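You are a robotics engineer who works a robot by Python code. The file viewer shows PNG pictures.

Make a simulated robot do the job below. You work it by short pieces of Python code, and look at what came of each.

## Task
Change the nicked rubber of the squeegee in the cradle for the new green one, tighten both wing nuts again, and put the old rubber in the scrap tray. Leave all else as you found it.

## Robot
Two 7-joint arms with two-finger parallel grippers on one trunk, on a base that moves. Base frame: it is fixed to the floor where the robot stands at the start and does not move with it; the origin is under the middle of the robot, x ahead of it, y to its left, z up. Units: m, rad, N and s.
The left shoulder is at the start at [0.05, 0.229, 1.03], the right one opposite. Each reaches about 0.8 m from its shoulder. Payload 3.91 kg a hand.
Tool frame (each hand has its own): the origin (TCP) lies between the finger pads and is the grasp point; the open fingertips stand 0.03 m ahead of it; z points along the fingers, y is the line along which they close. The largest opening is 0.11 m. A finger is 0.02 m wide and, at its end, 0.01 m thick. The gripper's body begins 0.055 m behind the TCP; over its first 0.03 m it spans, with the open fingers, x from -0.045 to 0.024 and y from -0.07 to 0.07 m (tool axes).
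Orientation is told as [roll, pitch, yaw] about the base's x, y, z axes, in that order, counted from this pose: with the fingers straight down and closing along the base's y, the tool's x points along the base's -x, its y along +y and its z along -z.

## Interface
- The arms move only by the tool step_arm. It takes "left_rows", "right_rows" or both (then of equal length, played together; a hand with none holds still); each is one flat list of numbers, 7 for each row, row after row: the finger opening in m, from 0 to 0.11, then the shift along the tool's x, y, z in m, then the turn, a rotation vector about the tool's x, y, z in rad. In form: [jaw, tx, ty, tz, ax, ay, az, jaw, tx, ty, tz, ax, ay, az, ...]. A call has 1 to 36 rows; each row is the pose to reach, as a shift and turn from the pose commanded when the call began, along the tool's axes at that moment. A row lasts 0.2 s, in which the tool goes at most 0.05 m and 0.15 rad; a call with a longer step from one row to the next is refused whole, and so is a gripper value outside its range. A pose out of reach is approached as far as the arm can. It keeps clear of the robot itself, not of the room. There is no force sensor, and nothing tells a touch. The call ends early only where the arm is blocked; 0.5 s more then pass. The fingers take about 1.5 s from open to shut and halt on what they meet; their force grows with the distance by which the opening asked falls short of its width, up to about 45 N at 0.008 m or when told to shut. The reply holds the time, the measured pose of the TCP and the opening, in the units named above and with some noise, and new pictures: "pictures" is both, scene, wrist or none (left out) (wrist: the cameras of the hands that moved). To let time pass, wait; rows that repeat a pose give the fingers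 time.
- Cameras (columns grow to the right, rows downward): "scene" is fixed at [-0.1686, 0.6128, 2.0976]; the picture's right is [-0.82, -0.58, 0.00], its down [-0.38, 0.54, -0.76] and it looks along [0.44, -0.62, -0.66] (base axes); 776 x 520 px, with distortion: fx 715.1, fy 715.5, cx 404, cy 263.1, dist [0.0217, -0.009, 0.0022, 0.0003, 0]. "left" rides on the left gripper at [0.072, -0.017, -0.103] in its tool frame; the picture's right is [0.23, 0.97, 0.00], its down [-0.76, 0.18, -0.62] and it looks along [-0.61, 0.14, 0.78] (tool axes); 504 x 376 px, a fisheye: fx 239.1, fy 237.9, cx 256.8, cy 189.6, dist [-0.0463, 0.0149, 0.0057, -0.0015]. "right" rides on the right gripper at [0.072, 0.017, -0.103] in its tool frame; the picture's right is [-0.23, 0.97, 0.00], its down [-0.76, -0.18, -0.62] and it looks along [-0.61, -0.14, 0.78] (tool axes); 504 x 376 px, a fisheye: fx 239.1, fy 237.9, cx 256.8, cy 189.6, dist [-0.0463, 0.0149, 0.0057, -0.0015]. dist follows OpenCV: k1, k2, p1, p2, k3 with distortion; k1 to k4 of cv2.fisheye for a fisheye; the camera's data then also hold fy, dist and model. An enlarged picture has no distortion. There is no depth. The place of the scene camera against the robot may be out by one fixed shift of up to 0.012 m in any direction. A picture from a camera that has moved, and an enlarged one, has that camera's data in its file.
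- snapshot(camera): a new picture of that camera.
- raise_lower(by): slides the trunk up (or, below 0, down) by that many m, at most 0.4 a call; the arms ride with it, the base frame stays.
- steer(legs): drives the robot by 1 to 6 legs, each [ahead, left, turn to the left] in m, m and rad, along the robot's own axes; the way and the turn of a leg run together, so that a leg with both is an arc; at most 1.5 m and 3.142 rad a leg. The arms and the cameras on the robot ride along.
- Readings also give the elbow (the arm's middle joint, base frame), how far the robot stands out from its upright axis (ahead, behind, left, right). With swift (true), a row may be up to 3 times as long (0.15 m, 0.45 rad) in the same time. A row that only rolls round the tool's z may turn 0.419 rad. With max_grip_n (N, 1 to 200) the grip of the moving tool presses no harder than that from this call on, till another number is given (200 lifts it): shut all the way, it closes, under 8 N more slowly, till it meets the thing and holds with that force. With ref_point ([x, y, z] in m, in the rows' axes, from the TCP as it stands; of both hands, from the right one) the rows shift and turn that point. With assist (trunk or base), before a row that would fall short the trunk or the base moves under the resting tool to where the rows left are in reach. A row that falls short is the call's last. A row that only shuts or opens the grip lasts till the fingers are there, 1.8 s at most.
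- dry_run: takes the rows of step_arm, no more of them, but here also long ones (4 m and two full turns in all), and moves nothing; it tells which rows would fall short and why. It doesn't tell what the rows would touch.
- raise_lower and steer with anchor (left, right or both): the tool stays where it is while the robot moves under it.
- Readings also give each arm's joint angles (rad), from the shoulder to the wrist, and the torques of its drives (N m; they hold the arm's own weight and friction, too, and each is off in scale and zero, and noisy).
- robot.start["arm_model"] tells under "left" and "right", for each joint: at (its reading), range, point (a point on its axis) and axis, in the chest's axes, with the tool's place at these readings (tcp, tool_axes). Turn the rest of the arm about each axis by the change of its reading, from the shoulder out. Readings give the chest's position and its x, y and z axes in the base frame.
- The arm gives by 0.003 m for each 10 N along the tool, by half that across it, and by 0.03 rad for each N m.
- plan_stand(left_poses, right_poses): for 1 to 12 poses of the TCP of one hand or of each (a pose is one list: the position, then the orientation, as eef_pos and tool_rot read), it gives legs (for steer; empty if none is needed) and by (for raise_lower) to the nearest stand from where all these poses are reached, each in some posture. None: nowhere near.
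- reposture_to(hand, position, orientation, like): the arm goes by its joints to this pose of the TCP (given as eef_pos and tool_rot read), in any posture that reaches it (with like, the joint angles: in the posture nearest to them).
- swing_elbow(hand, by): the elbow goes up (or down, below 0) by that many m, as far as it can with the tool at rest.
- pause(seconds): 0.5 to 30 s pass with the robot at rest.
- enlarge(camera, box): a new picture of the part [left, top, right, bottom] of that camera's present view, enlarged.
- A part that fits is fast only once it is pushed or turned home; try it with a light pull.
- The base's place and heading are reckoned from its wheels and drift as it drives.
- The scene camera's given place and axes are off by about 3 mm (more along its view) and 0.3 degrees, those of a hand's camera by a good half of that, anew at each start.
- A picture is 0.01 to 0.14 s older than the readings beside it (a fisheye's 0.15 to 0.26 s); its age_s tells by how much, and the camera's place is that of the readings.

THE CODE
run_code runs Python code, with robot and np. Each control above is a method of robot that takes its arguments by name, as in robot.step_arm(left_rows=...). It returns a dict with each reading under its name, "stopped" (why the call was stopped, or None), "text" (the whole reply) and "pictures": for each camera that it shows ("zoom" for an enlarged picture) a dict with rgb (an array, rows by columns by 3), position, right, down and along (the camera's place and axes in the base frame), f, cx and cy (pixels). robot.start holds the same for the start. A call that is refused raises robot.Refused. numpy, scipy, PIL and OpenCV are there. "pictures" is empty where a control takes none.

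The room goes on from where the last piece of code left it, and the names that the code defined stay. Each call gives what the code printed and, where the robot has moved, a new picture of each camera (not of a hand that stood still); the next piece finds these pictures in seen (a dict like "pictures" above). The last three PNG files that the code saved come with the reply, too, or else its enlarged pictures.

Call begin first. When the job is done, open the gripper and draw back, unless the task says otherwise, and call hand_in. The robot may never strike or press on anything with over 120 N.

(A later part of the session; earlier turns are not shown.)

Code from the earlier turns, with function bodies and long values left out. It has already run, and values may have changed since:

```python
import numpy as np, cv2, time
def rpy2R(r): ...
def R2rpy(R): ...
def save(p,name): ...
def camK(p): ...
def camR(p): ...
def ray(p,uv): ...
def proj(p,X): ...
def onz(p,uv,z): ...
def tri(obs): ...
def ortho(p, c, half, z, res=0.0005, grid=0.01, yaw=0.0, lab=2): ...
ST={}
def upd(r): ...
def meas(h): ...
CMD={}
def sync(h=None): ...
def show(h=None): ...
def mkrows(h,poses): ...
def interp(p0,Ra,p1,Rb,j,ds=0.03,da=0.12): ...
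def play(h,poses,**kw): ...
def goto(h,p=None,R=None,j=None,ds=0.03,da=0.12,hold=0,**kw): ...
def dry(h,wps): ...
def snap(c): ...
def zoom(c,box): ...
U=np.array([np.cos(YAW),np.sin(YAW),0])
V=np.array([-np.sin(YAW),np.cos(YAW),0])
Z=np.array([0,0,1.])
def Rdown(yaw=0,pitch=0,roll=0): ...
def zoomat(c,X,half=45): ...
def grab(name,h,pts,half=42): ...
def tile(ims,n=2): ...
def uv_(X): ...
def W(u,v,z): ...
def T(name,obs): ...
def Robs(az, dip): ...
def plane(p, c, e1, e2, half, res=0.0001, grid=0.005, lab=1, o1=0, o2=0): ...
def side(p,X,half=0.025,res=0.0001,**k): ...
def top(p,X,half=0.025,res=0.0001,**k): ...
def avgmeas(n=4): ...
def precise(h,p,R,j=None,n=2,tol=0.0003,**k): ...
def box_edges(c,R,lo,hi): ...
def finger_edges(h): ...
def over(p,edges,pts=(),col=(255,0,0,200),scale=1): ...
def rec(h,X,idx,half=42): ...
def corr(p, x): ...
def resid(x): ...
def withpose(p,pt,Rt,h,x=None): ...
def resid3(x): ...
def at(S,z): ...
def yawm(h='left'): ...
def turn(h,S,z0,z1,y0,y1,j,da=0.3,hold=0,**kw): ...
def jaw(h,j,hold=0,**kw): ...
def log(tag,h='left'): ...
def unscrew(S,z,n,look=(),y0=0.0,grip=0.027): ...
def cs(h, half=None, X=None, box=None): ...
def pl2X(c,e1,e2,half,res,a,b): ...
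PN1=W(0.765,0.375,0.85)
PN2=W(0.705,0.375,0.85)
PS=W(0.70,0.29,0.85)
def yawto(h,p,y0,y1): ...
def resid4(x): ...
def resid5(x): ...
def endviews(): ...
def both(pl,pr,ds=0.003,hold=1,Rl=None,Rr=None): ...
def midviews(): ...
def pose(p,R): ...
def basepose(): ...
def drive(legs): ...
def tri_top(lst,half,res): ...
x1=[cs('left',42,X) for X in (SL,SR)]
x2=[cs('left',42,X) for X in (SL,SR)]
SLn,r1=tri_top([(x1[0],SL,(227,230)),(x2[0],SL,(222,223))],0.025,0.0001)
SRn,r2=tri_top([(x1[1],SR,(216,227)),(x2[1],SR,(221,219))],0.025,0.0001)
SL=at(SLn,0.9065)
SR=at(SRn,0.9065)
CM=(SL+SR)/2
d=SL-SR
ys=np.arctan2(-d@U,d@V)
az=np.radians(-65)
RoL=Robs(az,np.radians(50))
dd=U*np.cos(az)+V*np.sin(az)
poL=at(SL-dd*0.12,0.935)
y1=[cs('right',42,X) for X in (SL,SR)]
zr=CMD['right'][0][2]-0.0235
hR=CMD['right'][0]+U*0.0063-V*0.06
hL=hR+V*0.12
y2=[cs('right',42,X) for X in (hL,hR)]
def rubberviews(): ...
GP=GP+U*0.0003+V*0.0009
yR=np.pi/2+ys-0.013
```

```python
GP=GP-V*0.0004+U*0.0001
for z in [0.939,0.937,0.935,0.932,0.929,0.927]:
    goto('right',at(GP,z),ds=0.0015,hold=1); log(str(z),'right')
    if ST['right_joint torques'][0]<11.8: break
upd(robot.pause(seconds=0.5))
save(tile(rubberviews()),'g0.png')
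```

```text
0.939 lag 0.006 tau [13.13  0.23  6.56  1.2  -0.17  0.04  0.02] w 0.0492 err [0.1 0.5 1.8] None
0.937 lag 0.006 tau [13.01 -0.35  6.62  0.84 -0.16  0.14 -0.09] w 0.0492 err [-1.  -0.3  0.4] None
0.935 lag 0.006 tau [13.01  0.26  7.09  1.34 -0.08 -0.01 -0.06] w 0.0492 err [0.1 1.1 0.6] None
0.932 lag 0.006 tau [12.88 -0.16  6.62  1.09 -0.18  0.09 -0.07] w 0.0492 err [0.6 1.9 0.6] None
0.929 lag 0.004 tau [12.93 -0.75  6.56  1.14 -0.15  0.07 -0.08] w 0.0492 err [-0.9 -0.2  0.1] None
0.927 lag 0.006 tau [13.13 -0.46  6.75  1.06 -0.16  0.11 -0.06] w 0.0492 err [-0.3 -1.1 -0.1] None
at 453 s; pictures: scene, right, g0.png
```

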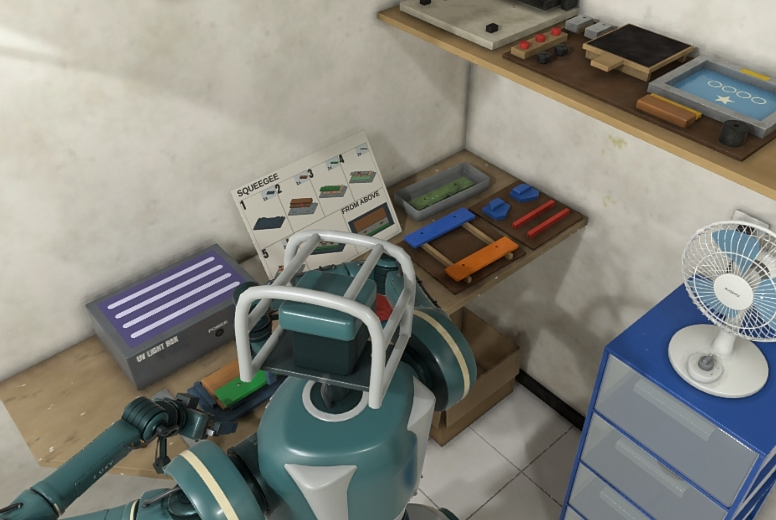

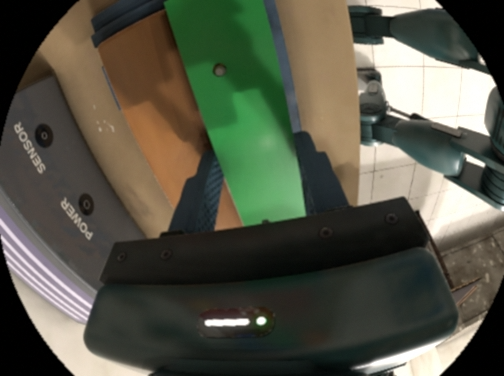

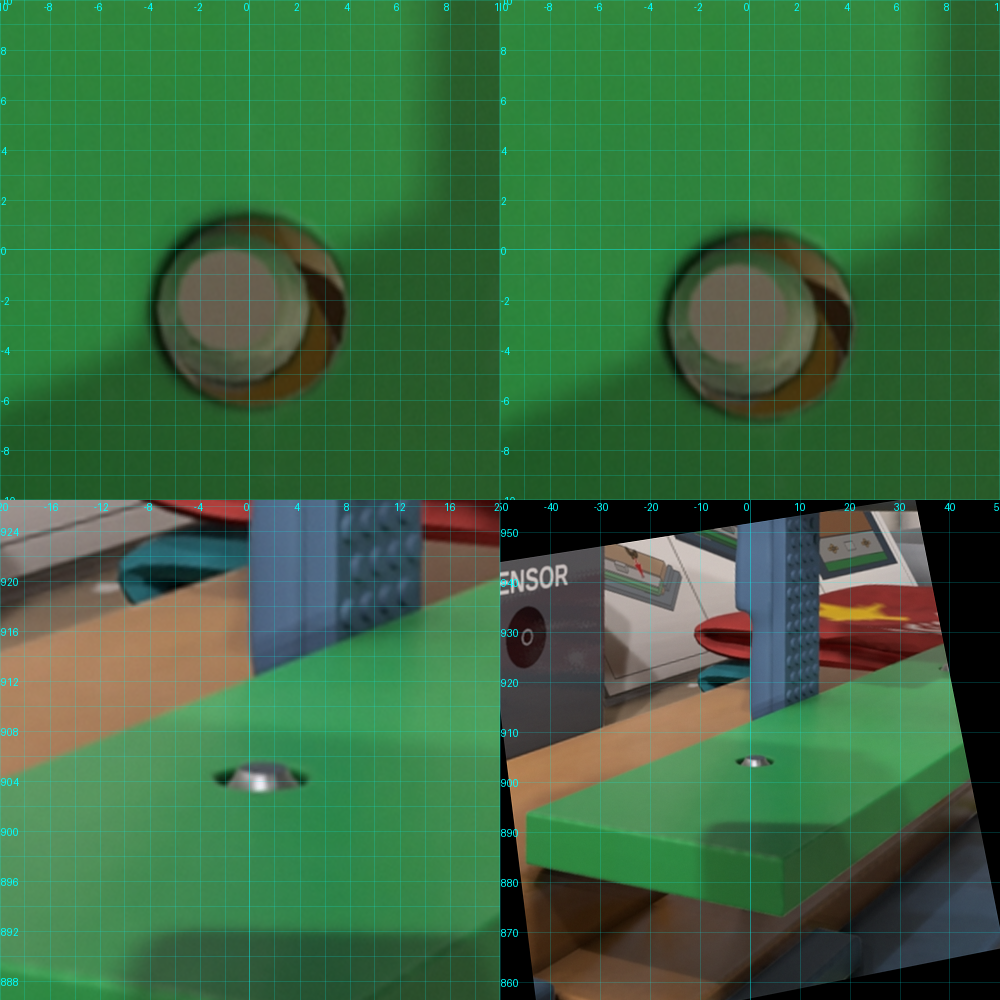

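```python
for z in [0.925,0.9235,0.922,0.921]:
    goto('right',at(GP,z),ds=0.0015,hold=1); log(str(z),'right')
    if ST['right_joint torques'][0]<12.2: break
zz=CMD['right'][0][2]
goto('right',at(GP,zz+0.001),hold=1)
jaw('right',0.06,hold=2); upd(robot.pause(seconds=0.5))
goto('right',at(GP,0.96),ds=0.01); upd(robot.pause(seconds=0.5))
b=cs('left',55,SL-Z*0.015); a=cs('right')
save(tile([side(b,SL-Z*0.015,half=0.06,res=0.00016,grid=0.01,lab=1)],1),'g0.png')
save(plane(a,at(CM,0.886),-V,U,(0.12,0.06),res=0.00025,grid=0.01,lab=2,o1=-CM@V,o2=CM@U),'g1.png')
```

```text
0.925 lag 0.006 tau [13.14 -0.58  6.77  1.31 -0.14  0.08 -0.07] w 0.0492 err [-0.4  0.8  0.4] None
0.9235 lag 0.004 tau [12.92 -0.59  6.63  1.03 -0.15 -0.11 -0.03] w 0.0492 err [-0.1 -0.9  1. ] None
0.922 lag 0.004 tau [13.93 -0.45  6.92  1.28 -0.01 -0.13 -0.01] w 0.0492 err [-1.4 -0.1 -0.4] None
0.921 lag 0.004 tau [13.02 -0.21  6.63  1.07 -0.2   0.06 -0.04] w 0.0492 err [-1.4 -0.1  0.5] None
at 459 s; pictures: scene, right, g0.png, g1.png
```

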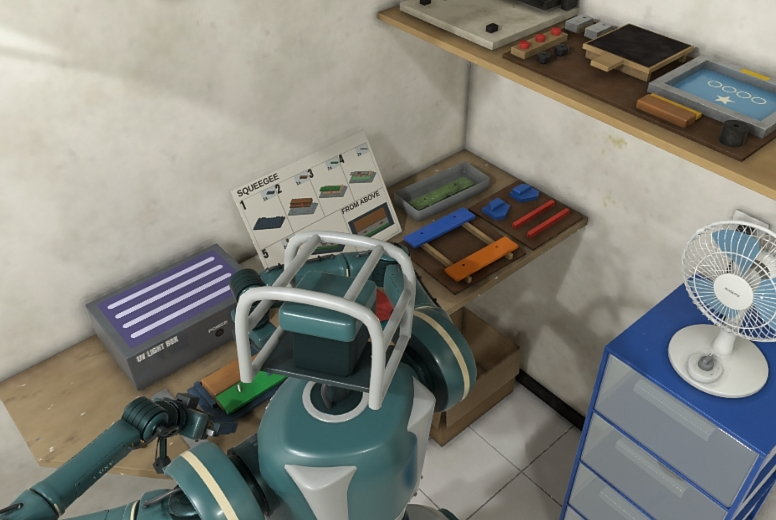

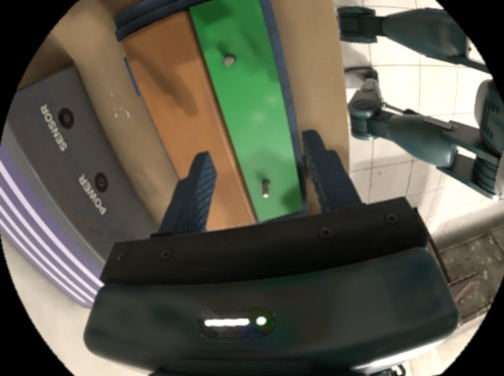

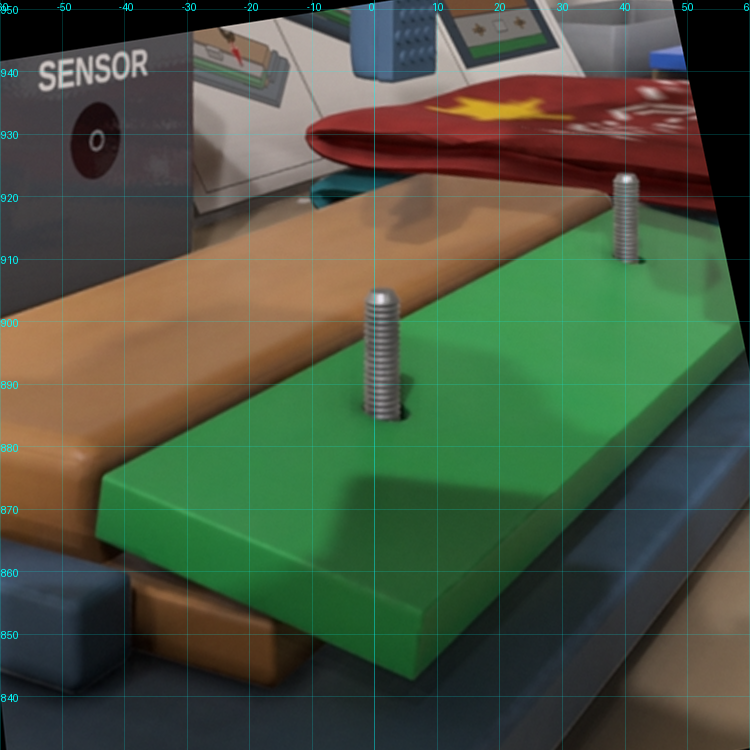

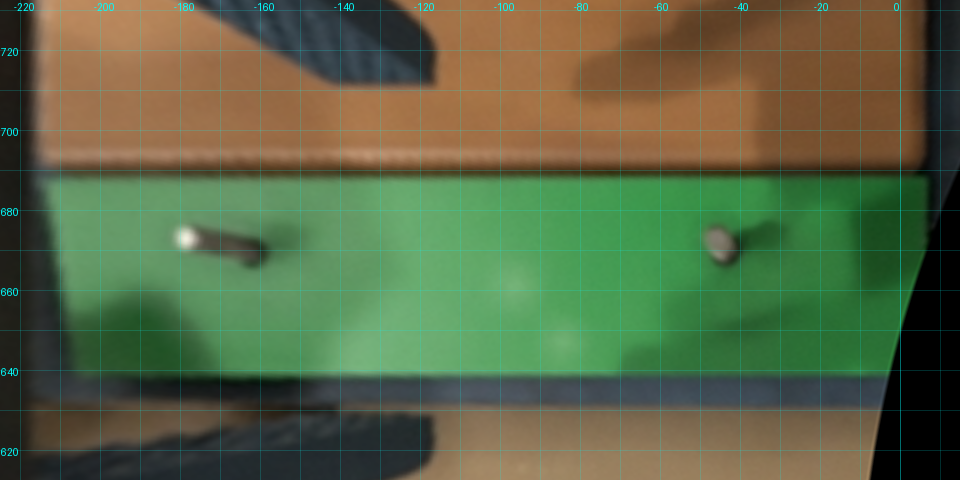

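```python
goto('right',at(GP,1.0)-V*0.05,ds=0.02)
az=np.radians(62); Ro=Robs(az,np.radians(50)); dd=U*np.cos(az)+V*np.sin(az); po=at(SR-dd*0.14,0.94)
goto('right',at(po,1.01),Ro,j=0.11); goto('right',po,ds=0.02); show('right')
OFF=U*0.0024+V*0.0028
goto('left',poL+Z*0.06,ds=0.02); goto('left',at(PS+OFF,0.99),Rdown(0),j=0.046); goto('left',at(PS+OFF,0.93),Rdown(np.pi/2),da=0.14); upd(robot.pause(seconds=0.5)); show('left')
zs=0.8535
Hs=[at(PS+OFF,zs)-U*0.06,at(PS+OFF,zs)+U*0.06]
s1=[cs('left',42,X) for X in Hs]; kn=cs('left',42,at(PS+OFF,0.866))
save(tile([top(p,X,half=0.02,res=0.00008,grid=0.002,lab=2) for p,X in zip(s1+[kn],Hs+[at(PS+OFF,0.8665)])],3),'g0.png')
```

```text
right pos [ 0.5719 -0.2169  0.9398] rpy [-0.004 -0.699  0.858] w 0.1094 err mm [-0.9  0.1 -0.2] rot [-0.001 -0.003  0.006]
   q [ 0.942  1.566 -1.204  2.241  1.78  -0.745 -0.599] tau [5.92 5.1  6.04 1.08 0.05 0.46 0.01] elb [ 0.2202 -0.4208  1.1507]
   t 463.9 stopped None base [0.2784, 0.1199, -0.234] chest [0.2769, 0.1211, 1.1562]
left pos [0.75   0.1238 0.9301] rpy [ 0.002 -0.002  1.333] w 0.0464 err mm [-1.   1.1  0.1] rot [ 0.002  0.001 -0.005]
   q [ 1.492  0.567 -1.593  1.723 -1.644  1.52  -0.415] tau [12.08 -0.26  4.83  0.56 -0.08  0.12  0.12] elb [0.6788 0.414  1.1384]
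   t 470.7 stopped None base [0.2784, 0.1199, -0.234] chest [0.277, 0.1215, 1.1582]
at 471 s; pictures: scene, right, left, g0.png
```

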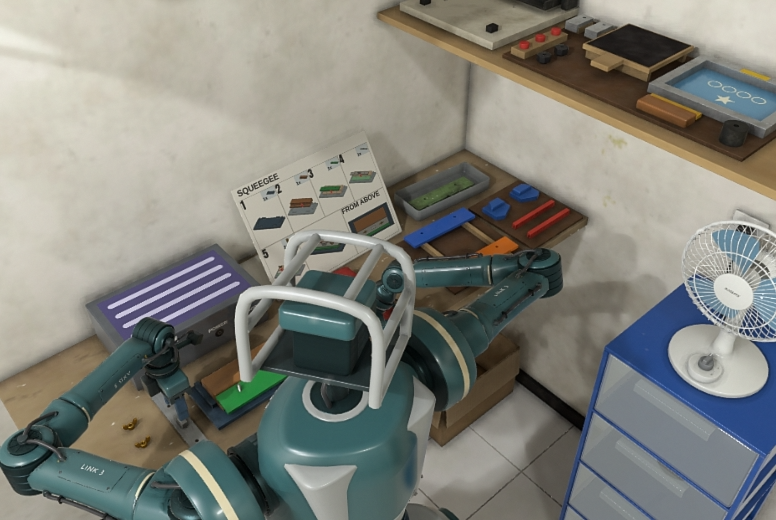

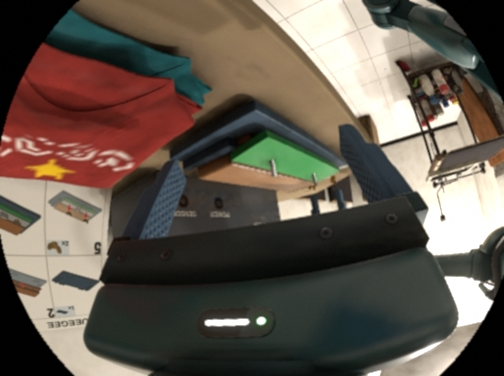

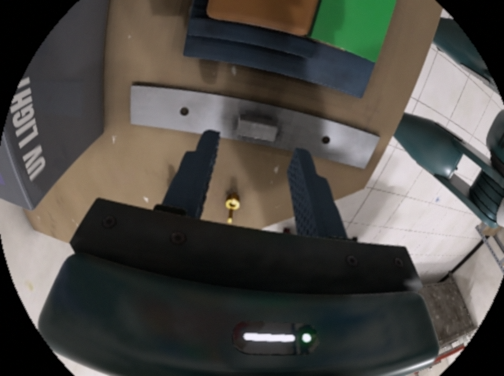

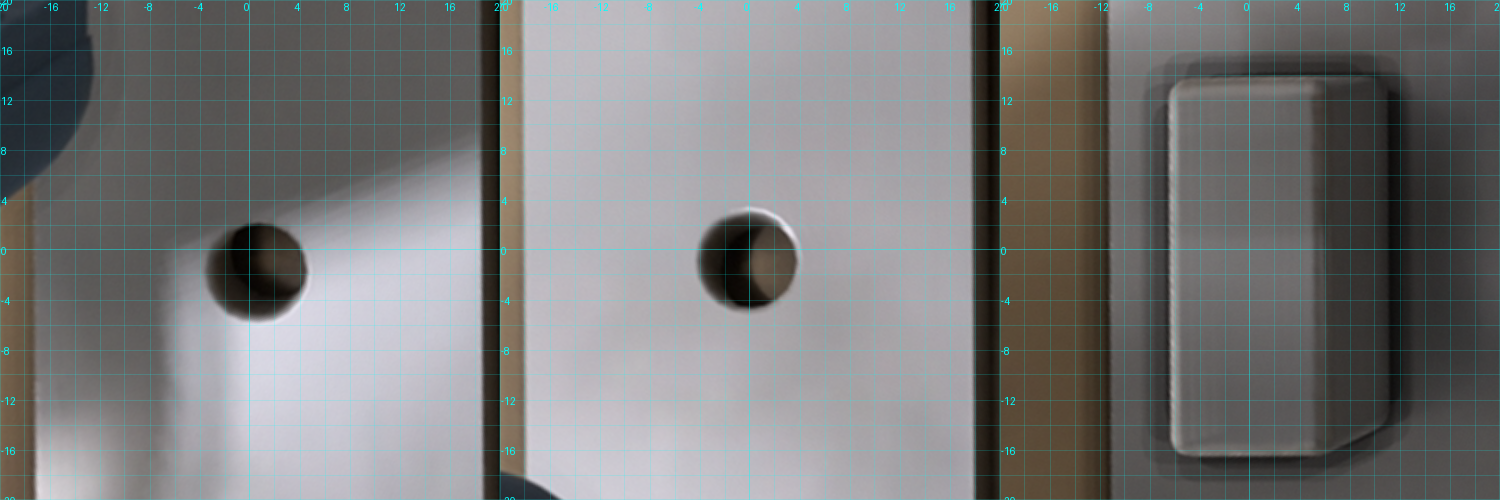

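```python
PS2=PS+OFF-V*0.0003-U*0.0013
goto('left',at(PS2,0.90),Rdown(np.pi/2+0.006),ds=0.01); goto('left',at(PS2,0.8868),ds=0.004,hold=1); log('down')
jaw('left',0.02,hold=1); log('shut')
goto('left',at(PS2,0.90),ds=0.004); goto('left',at(PS2,0.975),ds=0.02)
goto('left',W(0.68,0.25,0.975),Rdown(ys),da=0.12)
goto('left',at(CM,0.975)+U*0.03,ds=0.03); goto('left',at(CM,0.955)+U*0.03,ds=0.01); upd(robot.pause(seconds=0.5)); log('near')
pc=CMD['left'][0]; zt=pc[2]-0.0333
hh=[at(pc+V*0.06,zt),at(pc-V*0.06,zt)]
u1=[cs('left',42,X) for X in (SL,SR)]; u2=[cs('left',42,X) for X in hh]
save(tile([top(p,X,half=0.01,res=0.00004,grid=0.001,lab=2) for p,X in zip(u1+u2,[SL,SR]+hh)]),'g0.png')
```

```text
down lag -0.001 tau [11.69  0.17  4.6   0.35 -0.18  0.03  0.13] w 0.0464 err [-0.8  0.6 -1.2] None
shut lag -0.003 tau [12.06 -0.14  4.94  0.44  0.05  0.15  0.11] w 0.0291 err [-0.7  0.7 -1.4] None
near lag -0.003 tau [13.22 -0.82  4.89  0.33 -0.05  0.14  0.17] w 0.0291 err [-1.2  2.  -0.1] None
at 483 s; pictures: scene, left, g0.png
```

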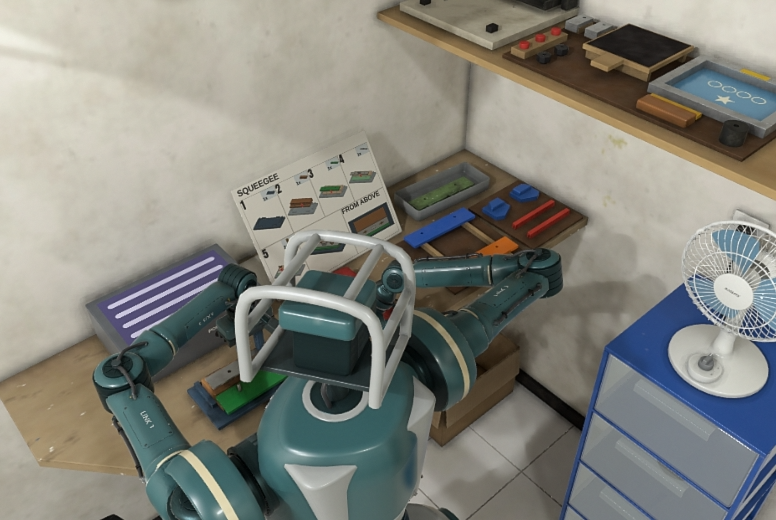

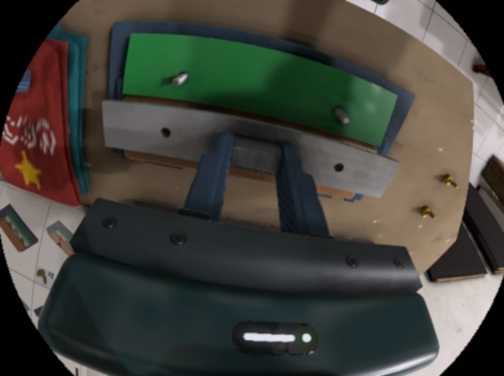

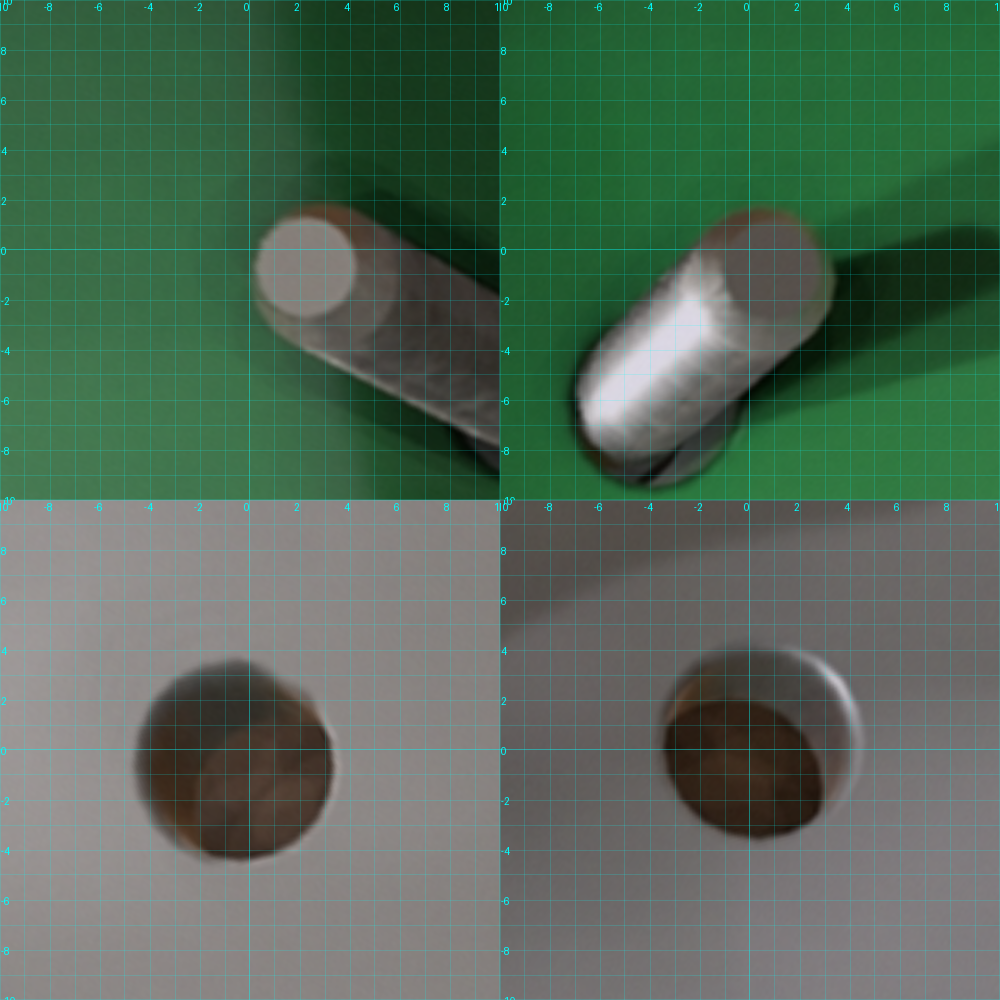

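```python
KP=CM-V*0.0016
goto('left',at(KP,0.955),Rdown(ys+0.0016),ds=0.01); goto('left',at(KP,0.945),ds=0.003,hold=1); upd(robot.pause(seconds=0.5)); log('above')
def stripviews():
    return [side(cs('right',42,X),X,half=0.02,res=0.00008,grid=0.002,lab=2) for X in (SL,SR)]+[np.rot90(cs('left',42,X)['rgb'],2) for X in (SL,SR)]
save(tile(stripviews()),'g0.png')
```

```text
above lag -0.004 tau [12.8   0.16  5.06  0.25 -0.06  0.13  0.16] w 0.0291 err [-1.2  1.1  0.6] None
at 485 s; pictures: scene, left, g0.png
```

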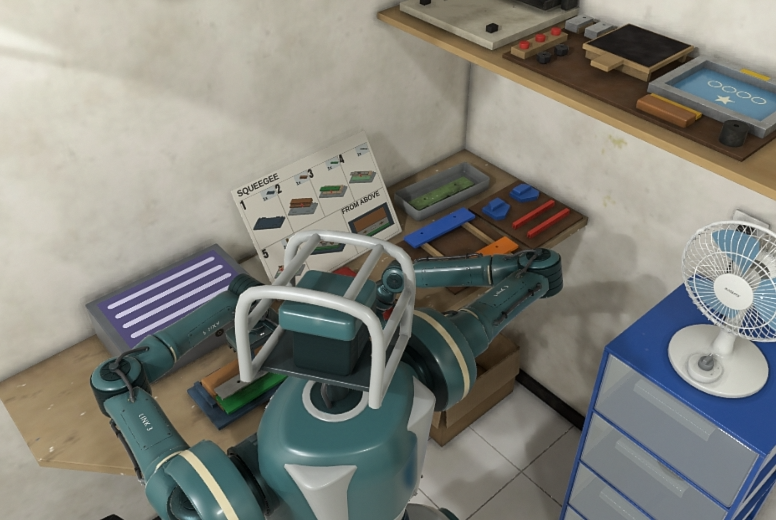

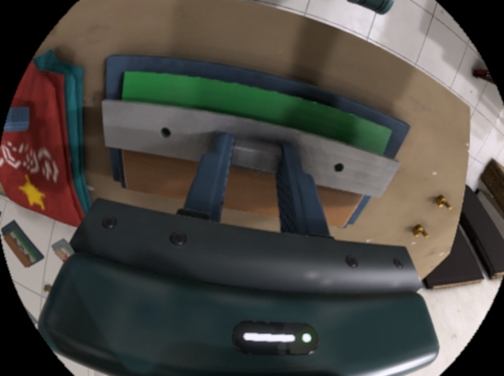

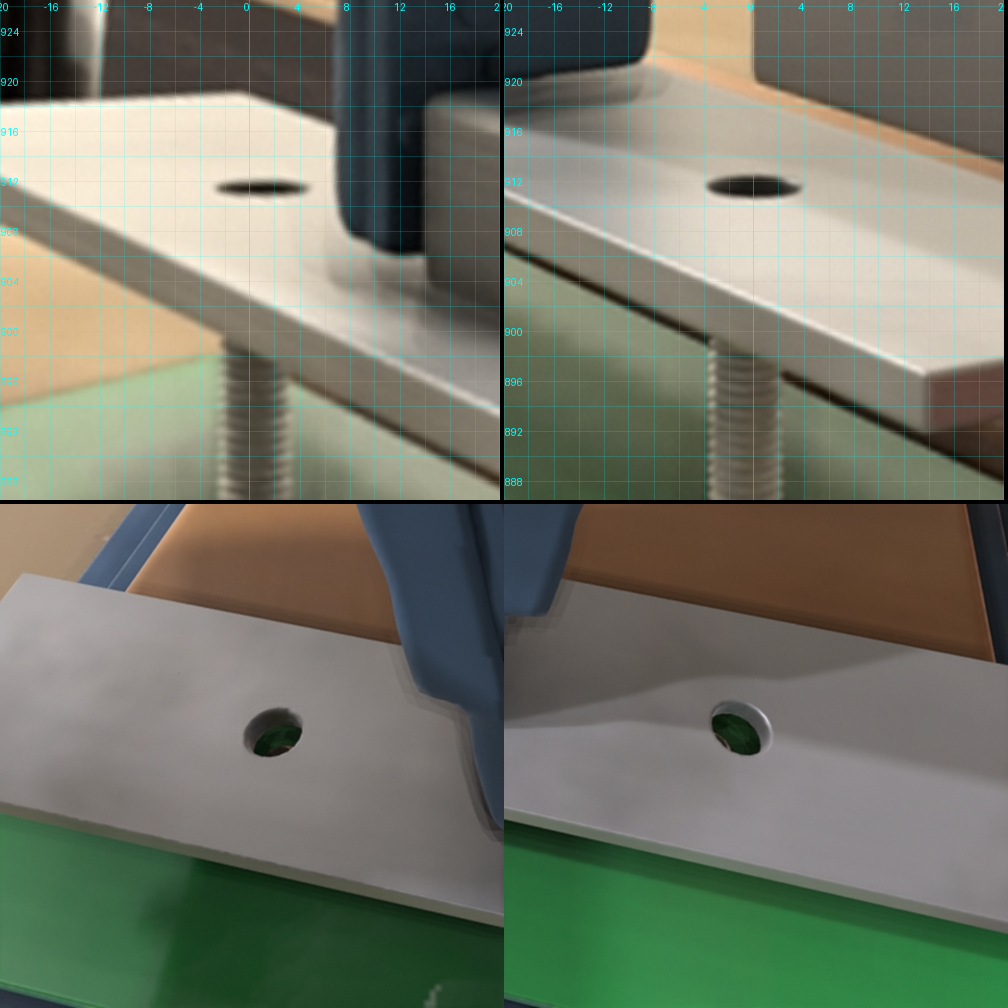

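```python
KP=KP-U*0.0006
for z in [0.943,0.941,0.939,0.936]:
    goto('left',at(KP,z),ds=0.0015,hold=1); log(str(z))
    if ST['left_joint torques'][0]<11.2: break
upd(robot.pause(seconds=0.5)); save(tile(stripviews()),'g0.png')
```

```text
0.943 lag -0.004 tau [12.42  0.21  4.95  0.53 -0.13  0.05  0.2 ] w 0.0291 err [-2.5 -0.2 -1.6] None
0.941 lag -0.004 tau [12.33  0.1   4.86  0.61 -0.02 -0.02  0.16] w 0.0291 err [-2.9  1.5 -0.2] None
0.939 lag -0.004 tau [12.35 -1.58  5.06  0.16 -0.09 -0.22  0.17] w 0.0291 err [-1.9 -0.6 -1.9] None
0.936 lag -0.004 tau [12.35 -0.38  5.01  0.51 -0.08 -0.01  0.2 ] w 0.0291 err [ 0.3 -0.1 -1.3] None
at 489 s; pictures: scene, left, g0.png
```

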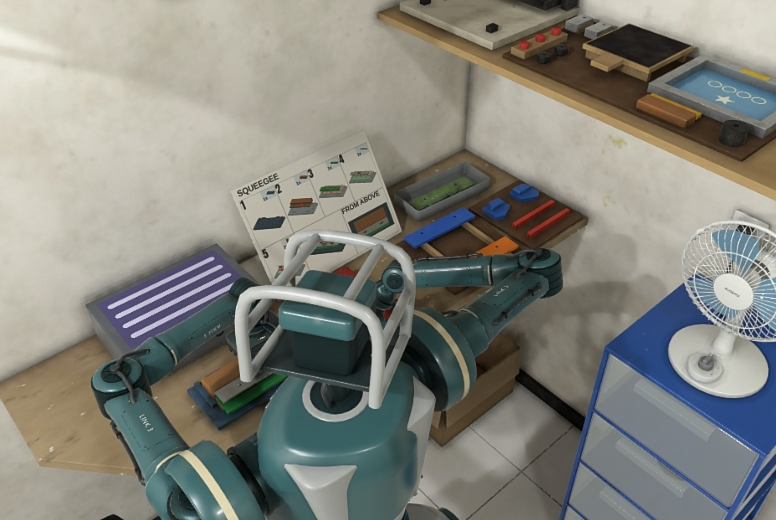

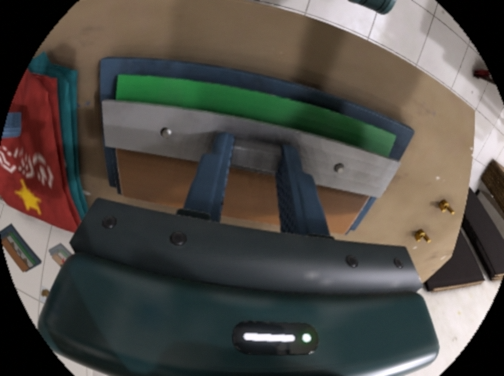

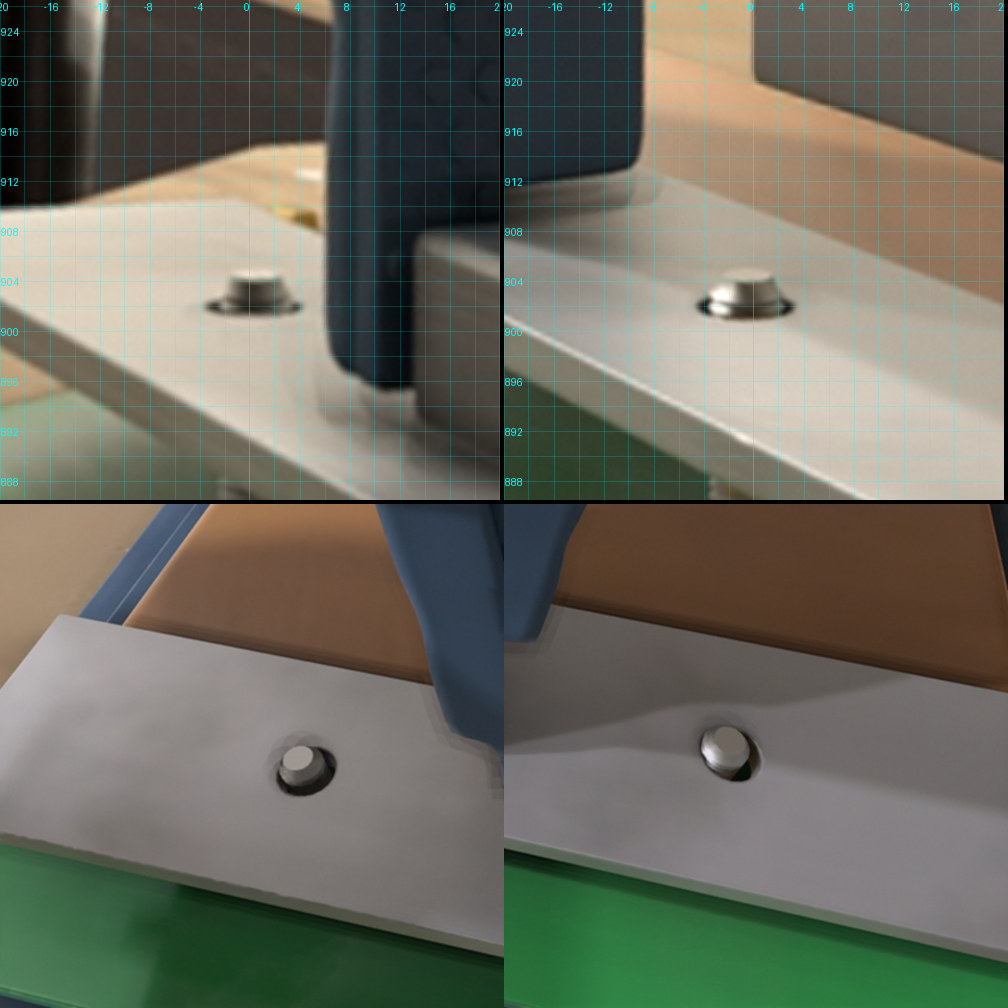

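```python
KP=KP+V*0.0006
for z in [0.931,0.926,0.924,0.9225,0.9215]:
    goto('left',at(KP,z),ds=0.002,hold=1); log(str(z))
    if ST['left_joint torques'][0]<11.0: break
jaw('left',0.046,hold=1); goto('left',at(KP,0.94),ds=0.006); goto('left',at(KP,0.975),ds=0.02); upd(robot.pause(seconds=0.5))
save(tile(stripviews()),'g0.png')
N2=PN2+OFF-U*0.001; N1=PN1+OFF-U*0.001
goto('left',at(N2,0.975),Rdown(0),ds=0.035); goto('left',at(N2,0.92),ds=0.02); upd(robot.pause(seconds=0.5))
n1=cs('left',42,at(N2,0.86))
save(tile([top(n1,at(N2,0.8585),half=0.02,res=0.00008,grid=0.002,lab=2),top(n1,at(N2,0.869),half=0.02,res=0.00008,grid=0.002,lab=2)]),'g1.png')
```

```text
0.931 lag -0.003 tau [12.27 -0.79  4.88  0.3  -0.14  0.06  0.21] w 0.0291 err [-0.6  1.  -1.9] None
0.926 lag -0.003 tau [12.42 -0.77  4.83  0.41 -0.08  0.05  0.17] w 0.0291 err [-0.4 -0.7 -2. ] None
0.924 lag -0.002 tau [11.88 -0.13  4.54  0.66  0.07  0.34  0.17] w 0.0291 err [-2.1  0.3 -0.5] None
0.9225 lag -0.0 tau [11.77 -0.79  4.45  0.81  0.09  0.21  0.12] w 0.0291 err [-1.4 -0.2 -0.4] None
0.9215 lag -0.001 tau [10.82 -0.76  4.14  0.38  0.11 -0.05  0.02] w 0.0291 err [-1.8 -0.6  0.1] None
at 500 s; pictures: scene, left, g0.png, g1.png
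```

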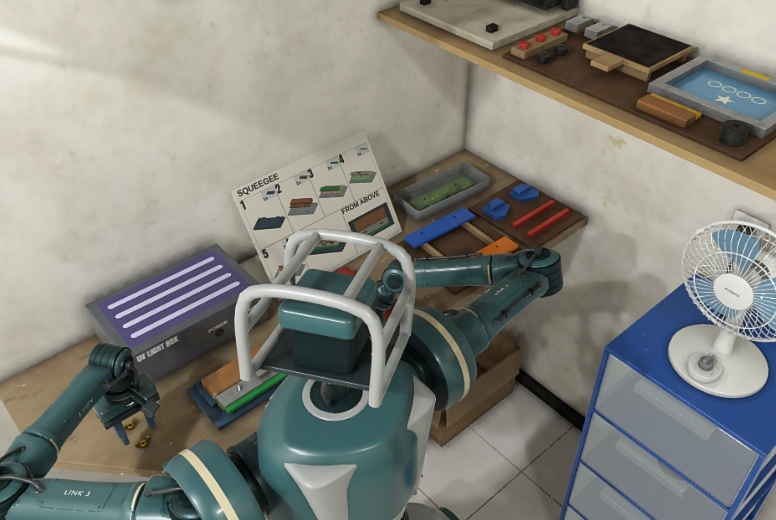

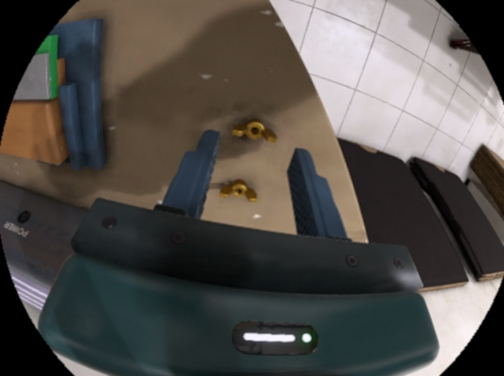

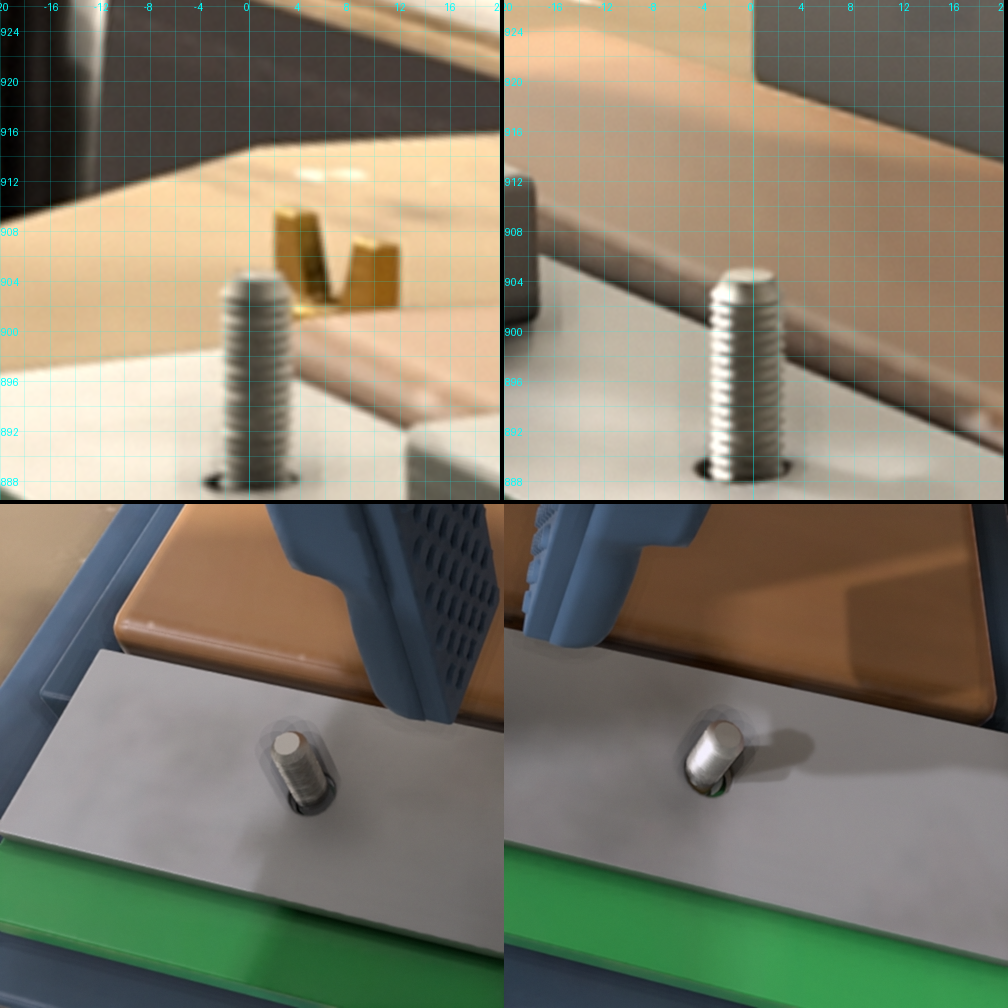

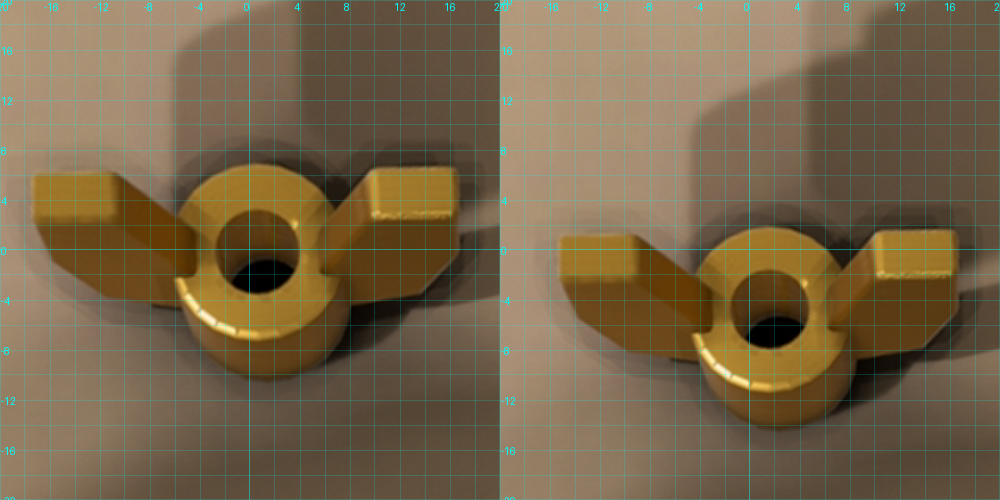

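```python
N2=N2-V*0.0007-U*0.0002
goto('left',at(N2,0.8885),Rdown(0.014),ds=0.006,hold=1); log('down')
jaw('left',0.026,hold=1); log('shut')
goto('left',at(N2,0.90),ds=0.004); goto('left',at(N2,0.97),ds=0.02)
SRt=SR-V*0.0007-U*0.0005; SLt=SL-V*0.0015-U*0.0005
goto('left',at(SRt,0.97),Rdown(0),ds=0.035); goto('left',at(SRt,0.948),ds=0.008,hold=1); upd(robot.pause(seconds=0.5)); log('above')
def nutviews(S):
    pc=CMD['left'][0]; a=cs('left',42,S)
    return [side(cs('right',42,S),S,half=0.016,res=0.00008,grid=0.002,lab=2),top(a,at(S,pc[2]-0.030),half=0.016,res=0.00008,grid=0.002,lab=2),top(a,at(S,0.8905),half=0.016,res=0.00008,grid=0.002,lab=2)]
ims=nutviews(SRt)
turn('left',SRt,0.948,0.948,0,1.6,0.026,da=0.2,hold=1); upd(robot.pause(seconds=0.5)); ims+=nutviews(SRt)
turn('left',SRt,0.948,0.948,1.6,np.pi,0.026,da=0.2,hold=1); upd(robot.pause(seconds=0.5)); ims+=nutviews(SRt)
save(tile(ims,3),'g0.png')
```

```text
down lag -0.007 tau [10.99  1.03  4.58  0.95 -0.13  0.05  0.2 ] w 0.046 err [-0.7  0.9 -0.6] None
shut lag -0.007 tau [11.33  0.42  4.71  0.76 -0.04  0.12  0.16] w 0.0309 err [-1.   1.  -0.7] None
above lag 0.0 tau [12.39  0.04  4.36  0.27 -0.06  0.15  0.17] w 0.0309 err [-0.6 -0.7 -1.9] None
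at 514 s; pictures: scene, left, g0.png
```

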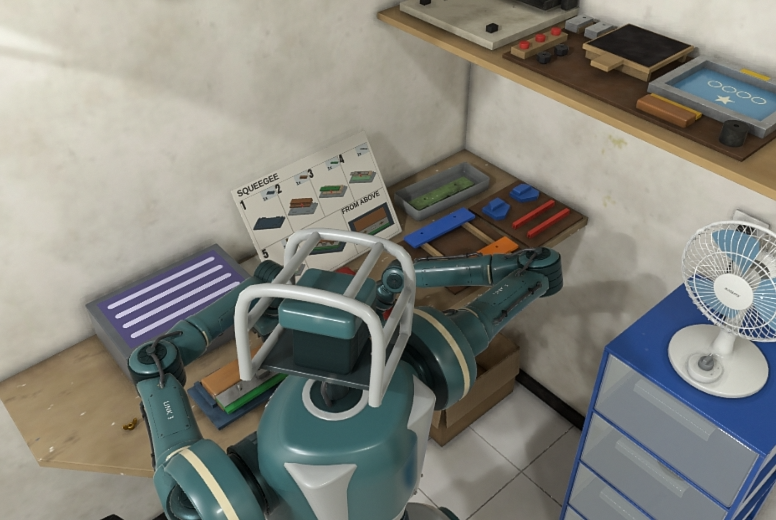

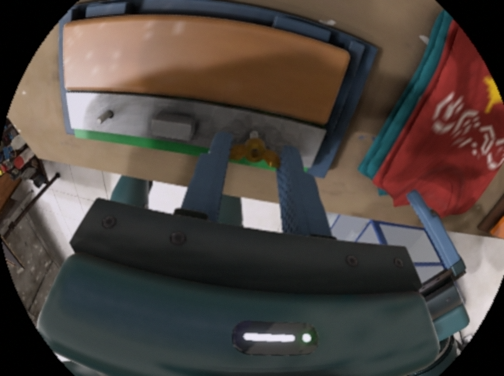

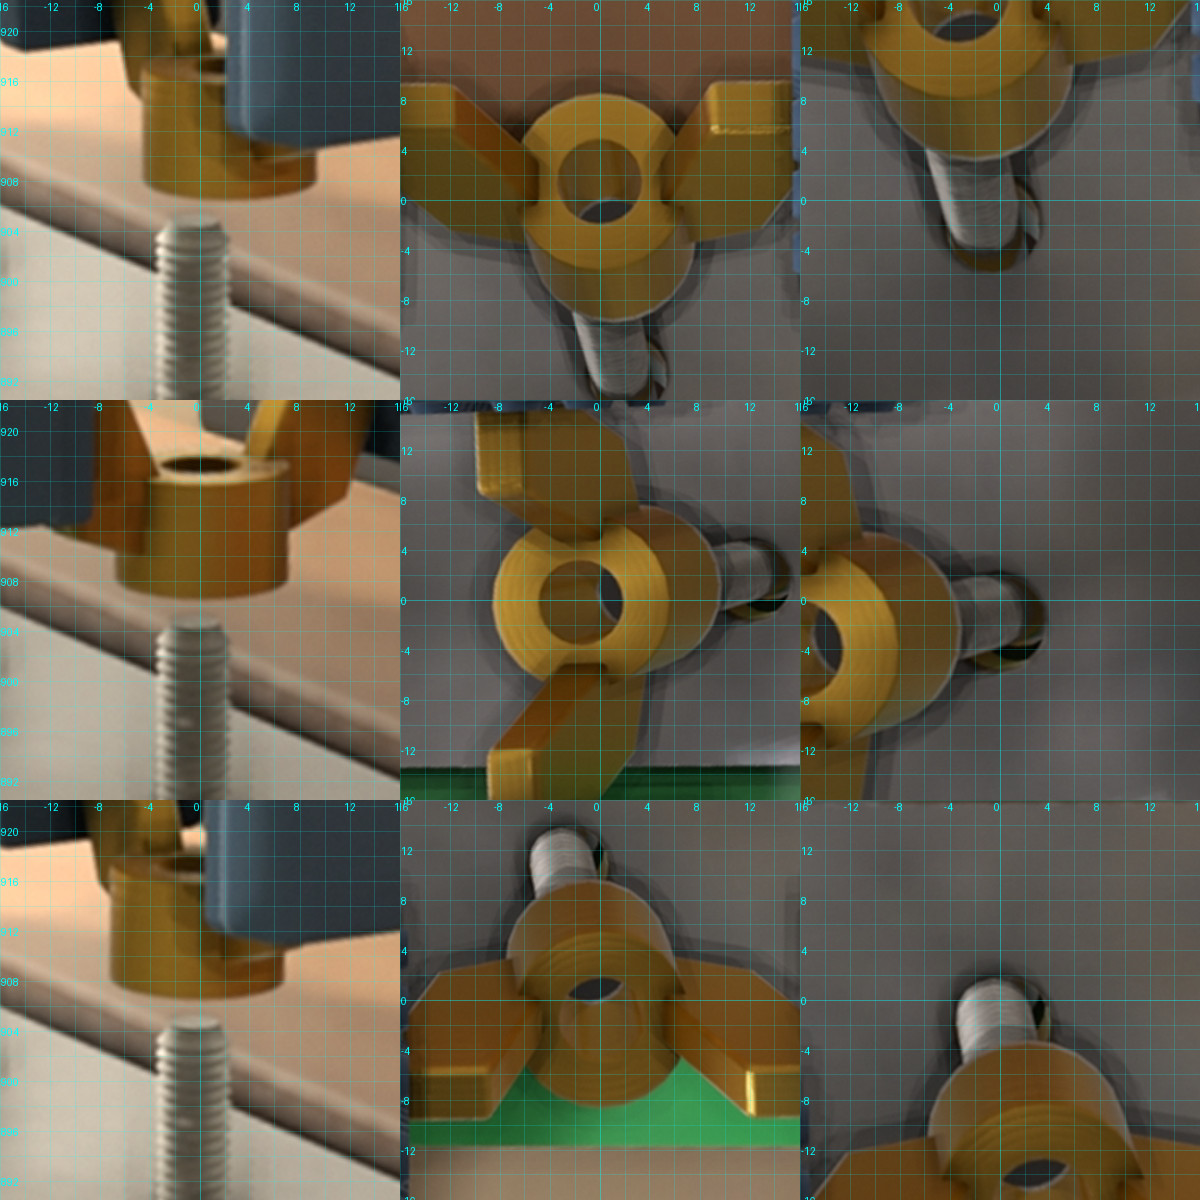

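```python
SRt=SRt+V*0.0007-U*0.0013
def ecc(y,e): return e*(U*np.cos(y)+V*np.sin(y))
def turn_e(S,z0,z1,y0,y1,j,e,da=0.2,hold=0):
    n=max(1,int(np.ceil(abs(y1-y0)/da)))
    ps=[(at(S,z0+(z1-z0)*k/n)-ecc(y0+(y1-y0)*k/n,e),Rdown(y0+(y1-y0)*k/n),j) for k in range(1,n+1)]
    return play('left',ps+[ps[-1]]*hold)
e=0.0015
goto('left',at(SRt,0.950)-ecc(np.pi,e),hold=1); goto('left',at(SRt,0.946)-ecc(np.pi,e),ds=0.002,hold=1); upd(robot.pause(seconds=0.5)); log('above')
save(tile(nutviews(SRt),3),'g0.png')
```

```text
above lag -0.005 tau [12.28 -0.25  4.3   0.23 -0.11  0.15  0.16] w 0.0309 err [-0.5 -0.2 -0.9] None
at 516 s; pictures: scene, g0.png
```

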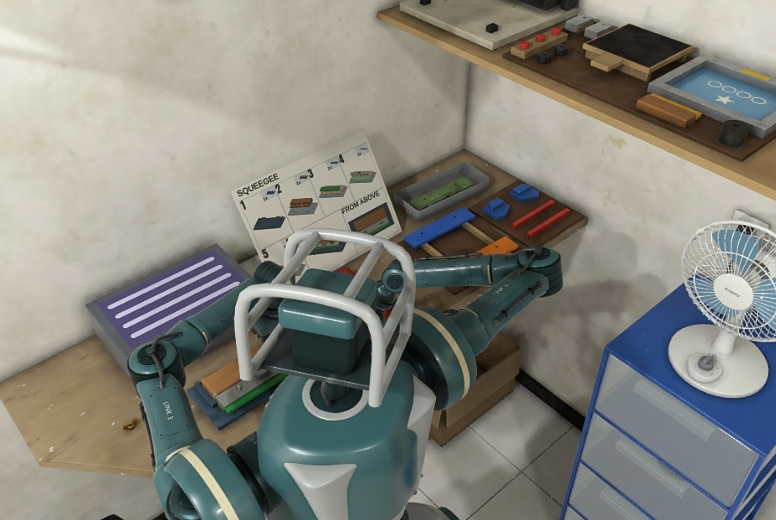

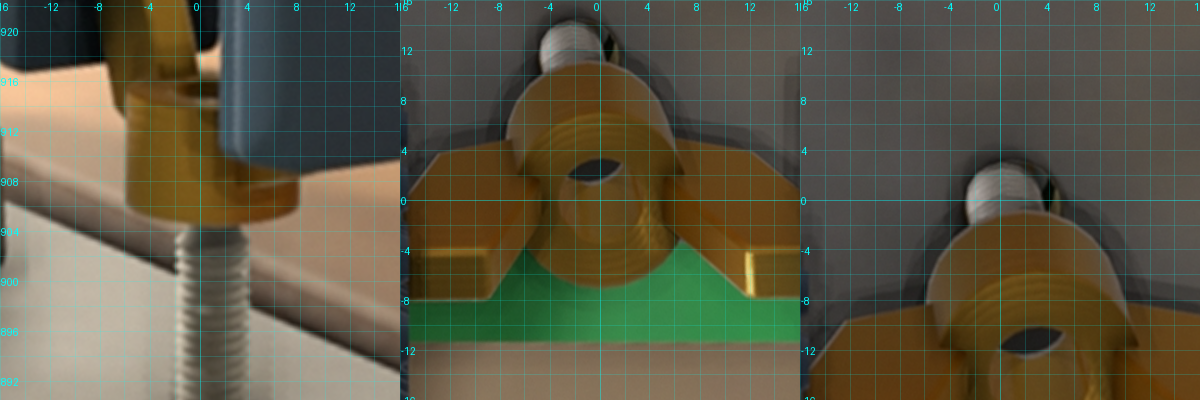

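```python
for z in [0.944,0.942,0.939,0.936,0.934,0.9325,0.931,0.930]:
    goto('left',at(SRt,z)-ecc(np.pi,e),ds=0.0015,hold=1); log(str(z))
    if ST['left_joint torques'][0]<10.9: break
upd(robot.pause(seconds=0.5)); log('rest')
save(tile(nutviews(SRt),3),'g0.png')
```

```text
0.944 lag -0.005 tau [11.9  -0.88  4.22  0.1  -0.13  0.08  0.17] w 0.0309 err [-1.7  0.5 -0.6] None
0.942 lag -0.005 tau [11.79 -0.08  4.16  0.66 -0.07  0.11  0.2 ] w 0.0309 err [-2.2  1.3 -0.9] None
0.939 lag -0.005 tau [12.07 -0.87  4.2   0.32 -0.06  0.19  0.18] w 0.0309 err [-2.   1.1 -1.7] None
0.936 lag -0.005 tau [11.99 -0.23  4.17  0.56 -0.15  0.02  0.14] w 0.0309 err [-1.   0.5 -0.4] None
0.934 lag -0.005 tau [11.96 -0.46  4.26  0.19 -0.04  0.2   0.15] w 0.0309 err [-1.8  0.  -1.5] None
0.9325 lag -0.005 tau [12.05 -1.02  4.27  0.13  0.01  0.3   0.13] w 0.0309 err [-0.2  0.9 -1.4] None
0.931 lag -0.005 tau [12.48 -0.92  4.11  0.27 -0.09  0.35  0.16] w 0.0309 err [-1.9  0.4 -2.2] None
0.93 lag -0.005 tau [10.95 -1.03  3.52  0.39  0.2   0.68  0.12] w 0.0309 err [-1.9  0.4 -1.2] None
rest lag -0.005 tau [10.95 -0.61  3.35  0.74  0.2   0.58  0.17] w 0.0309 err [-1.9  0.5 -1.2] None
at 521 s; pictures: scene, left, g0.png
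```

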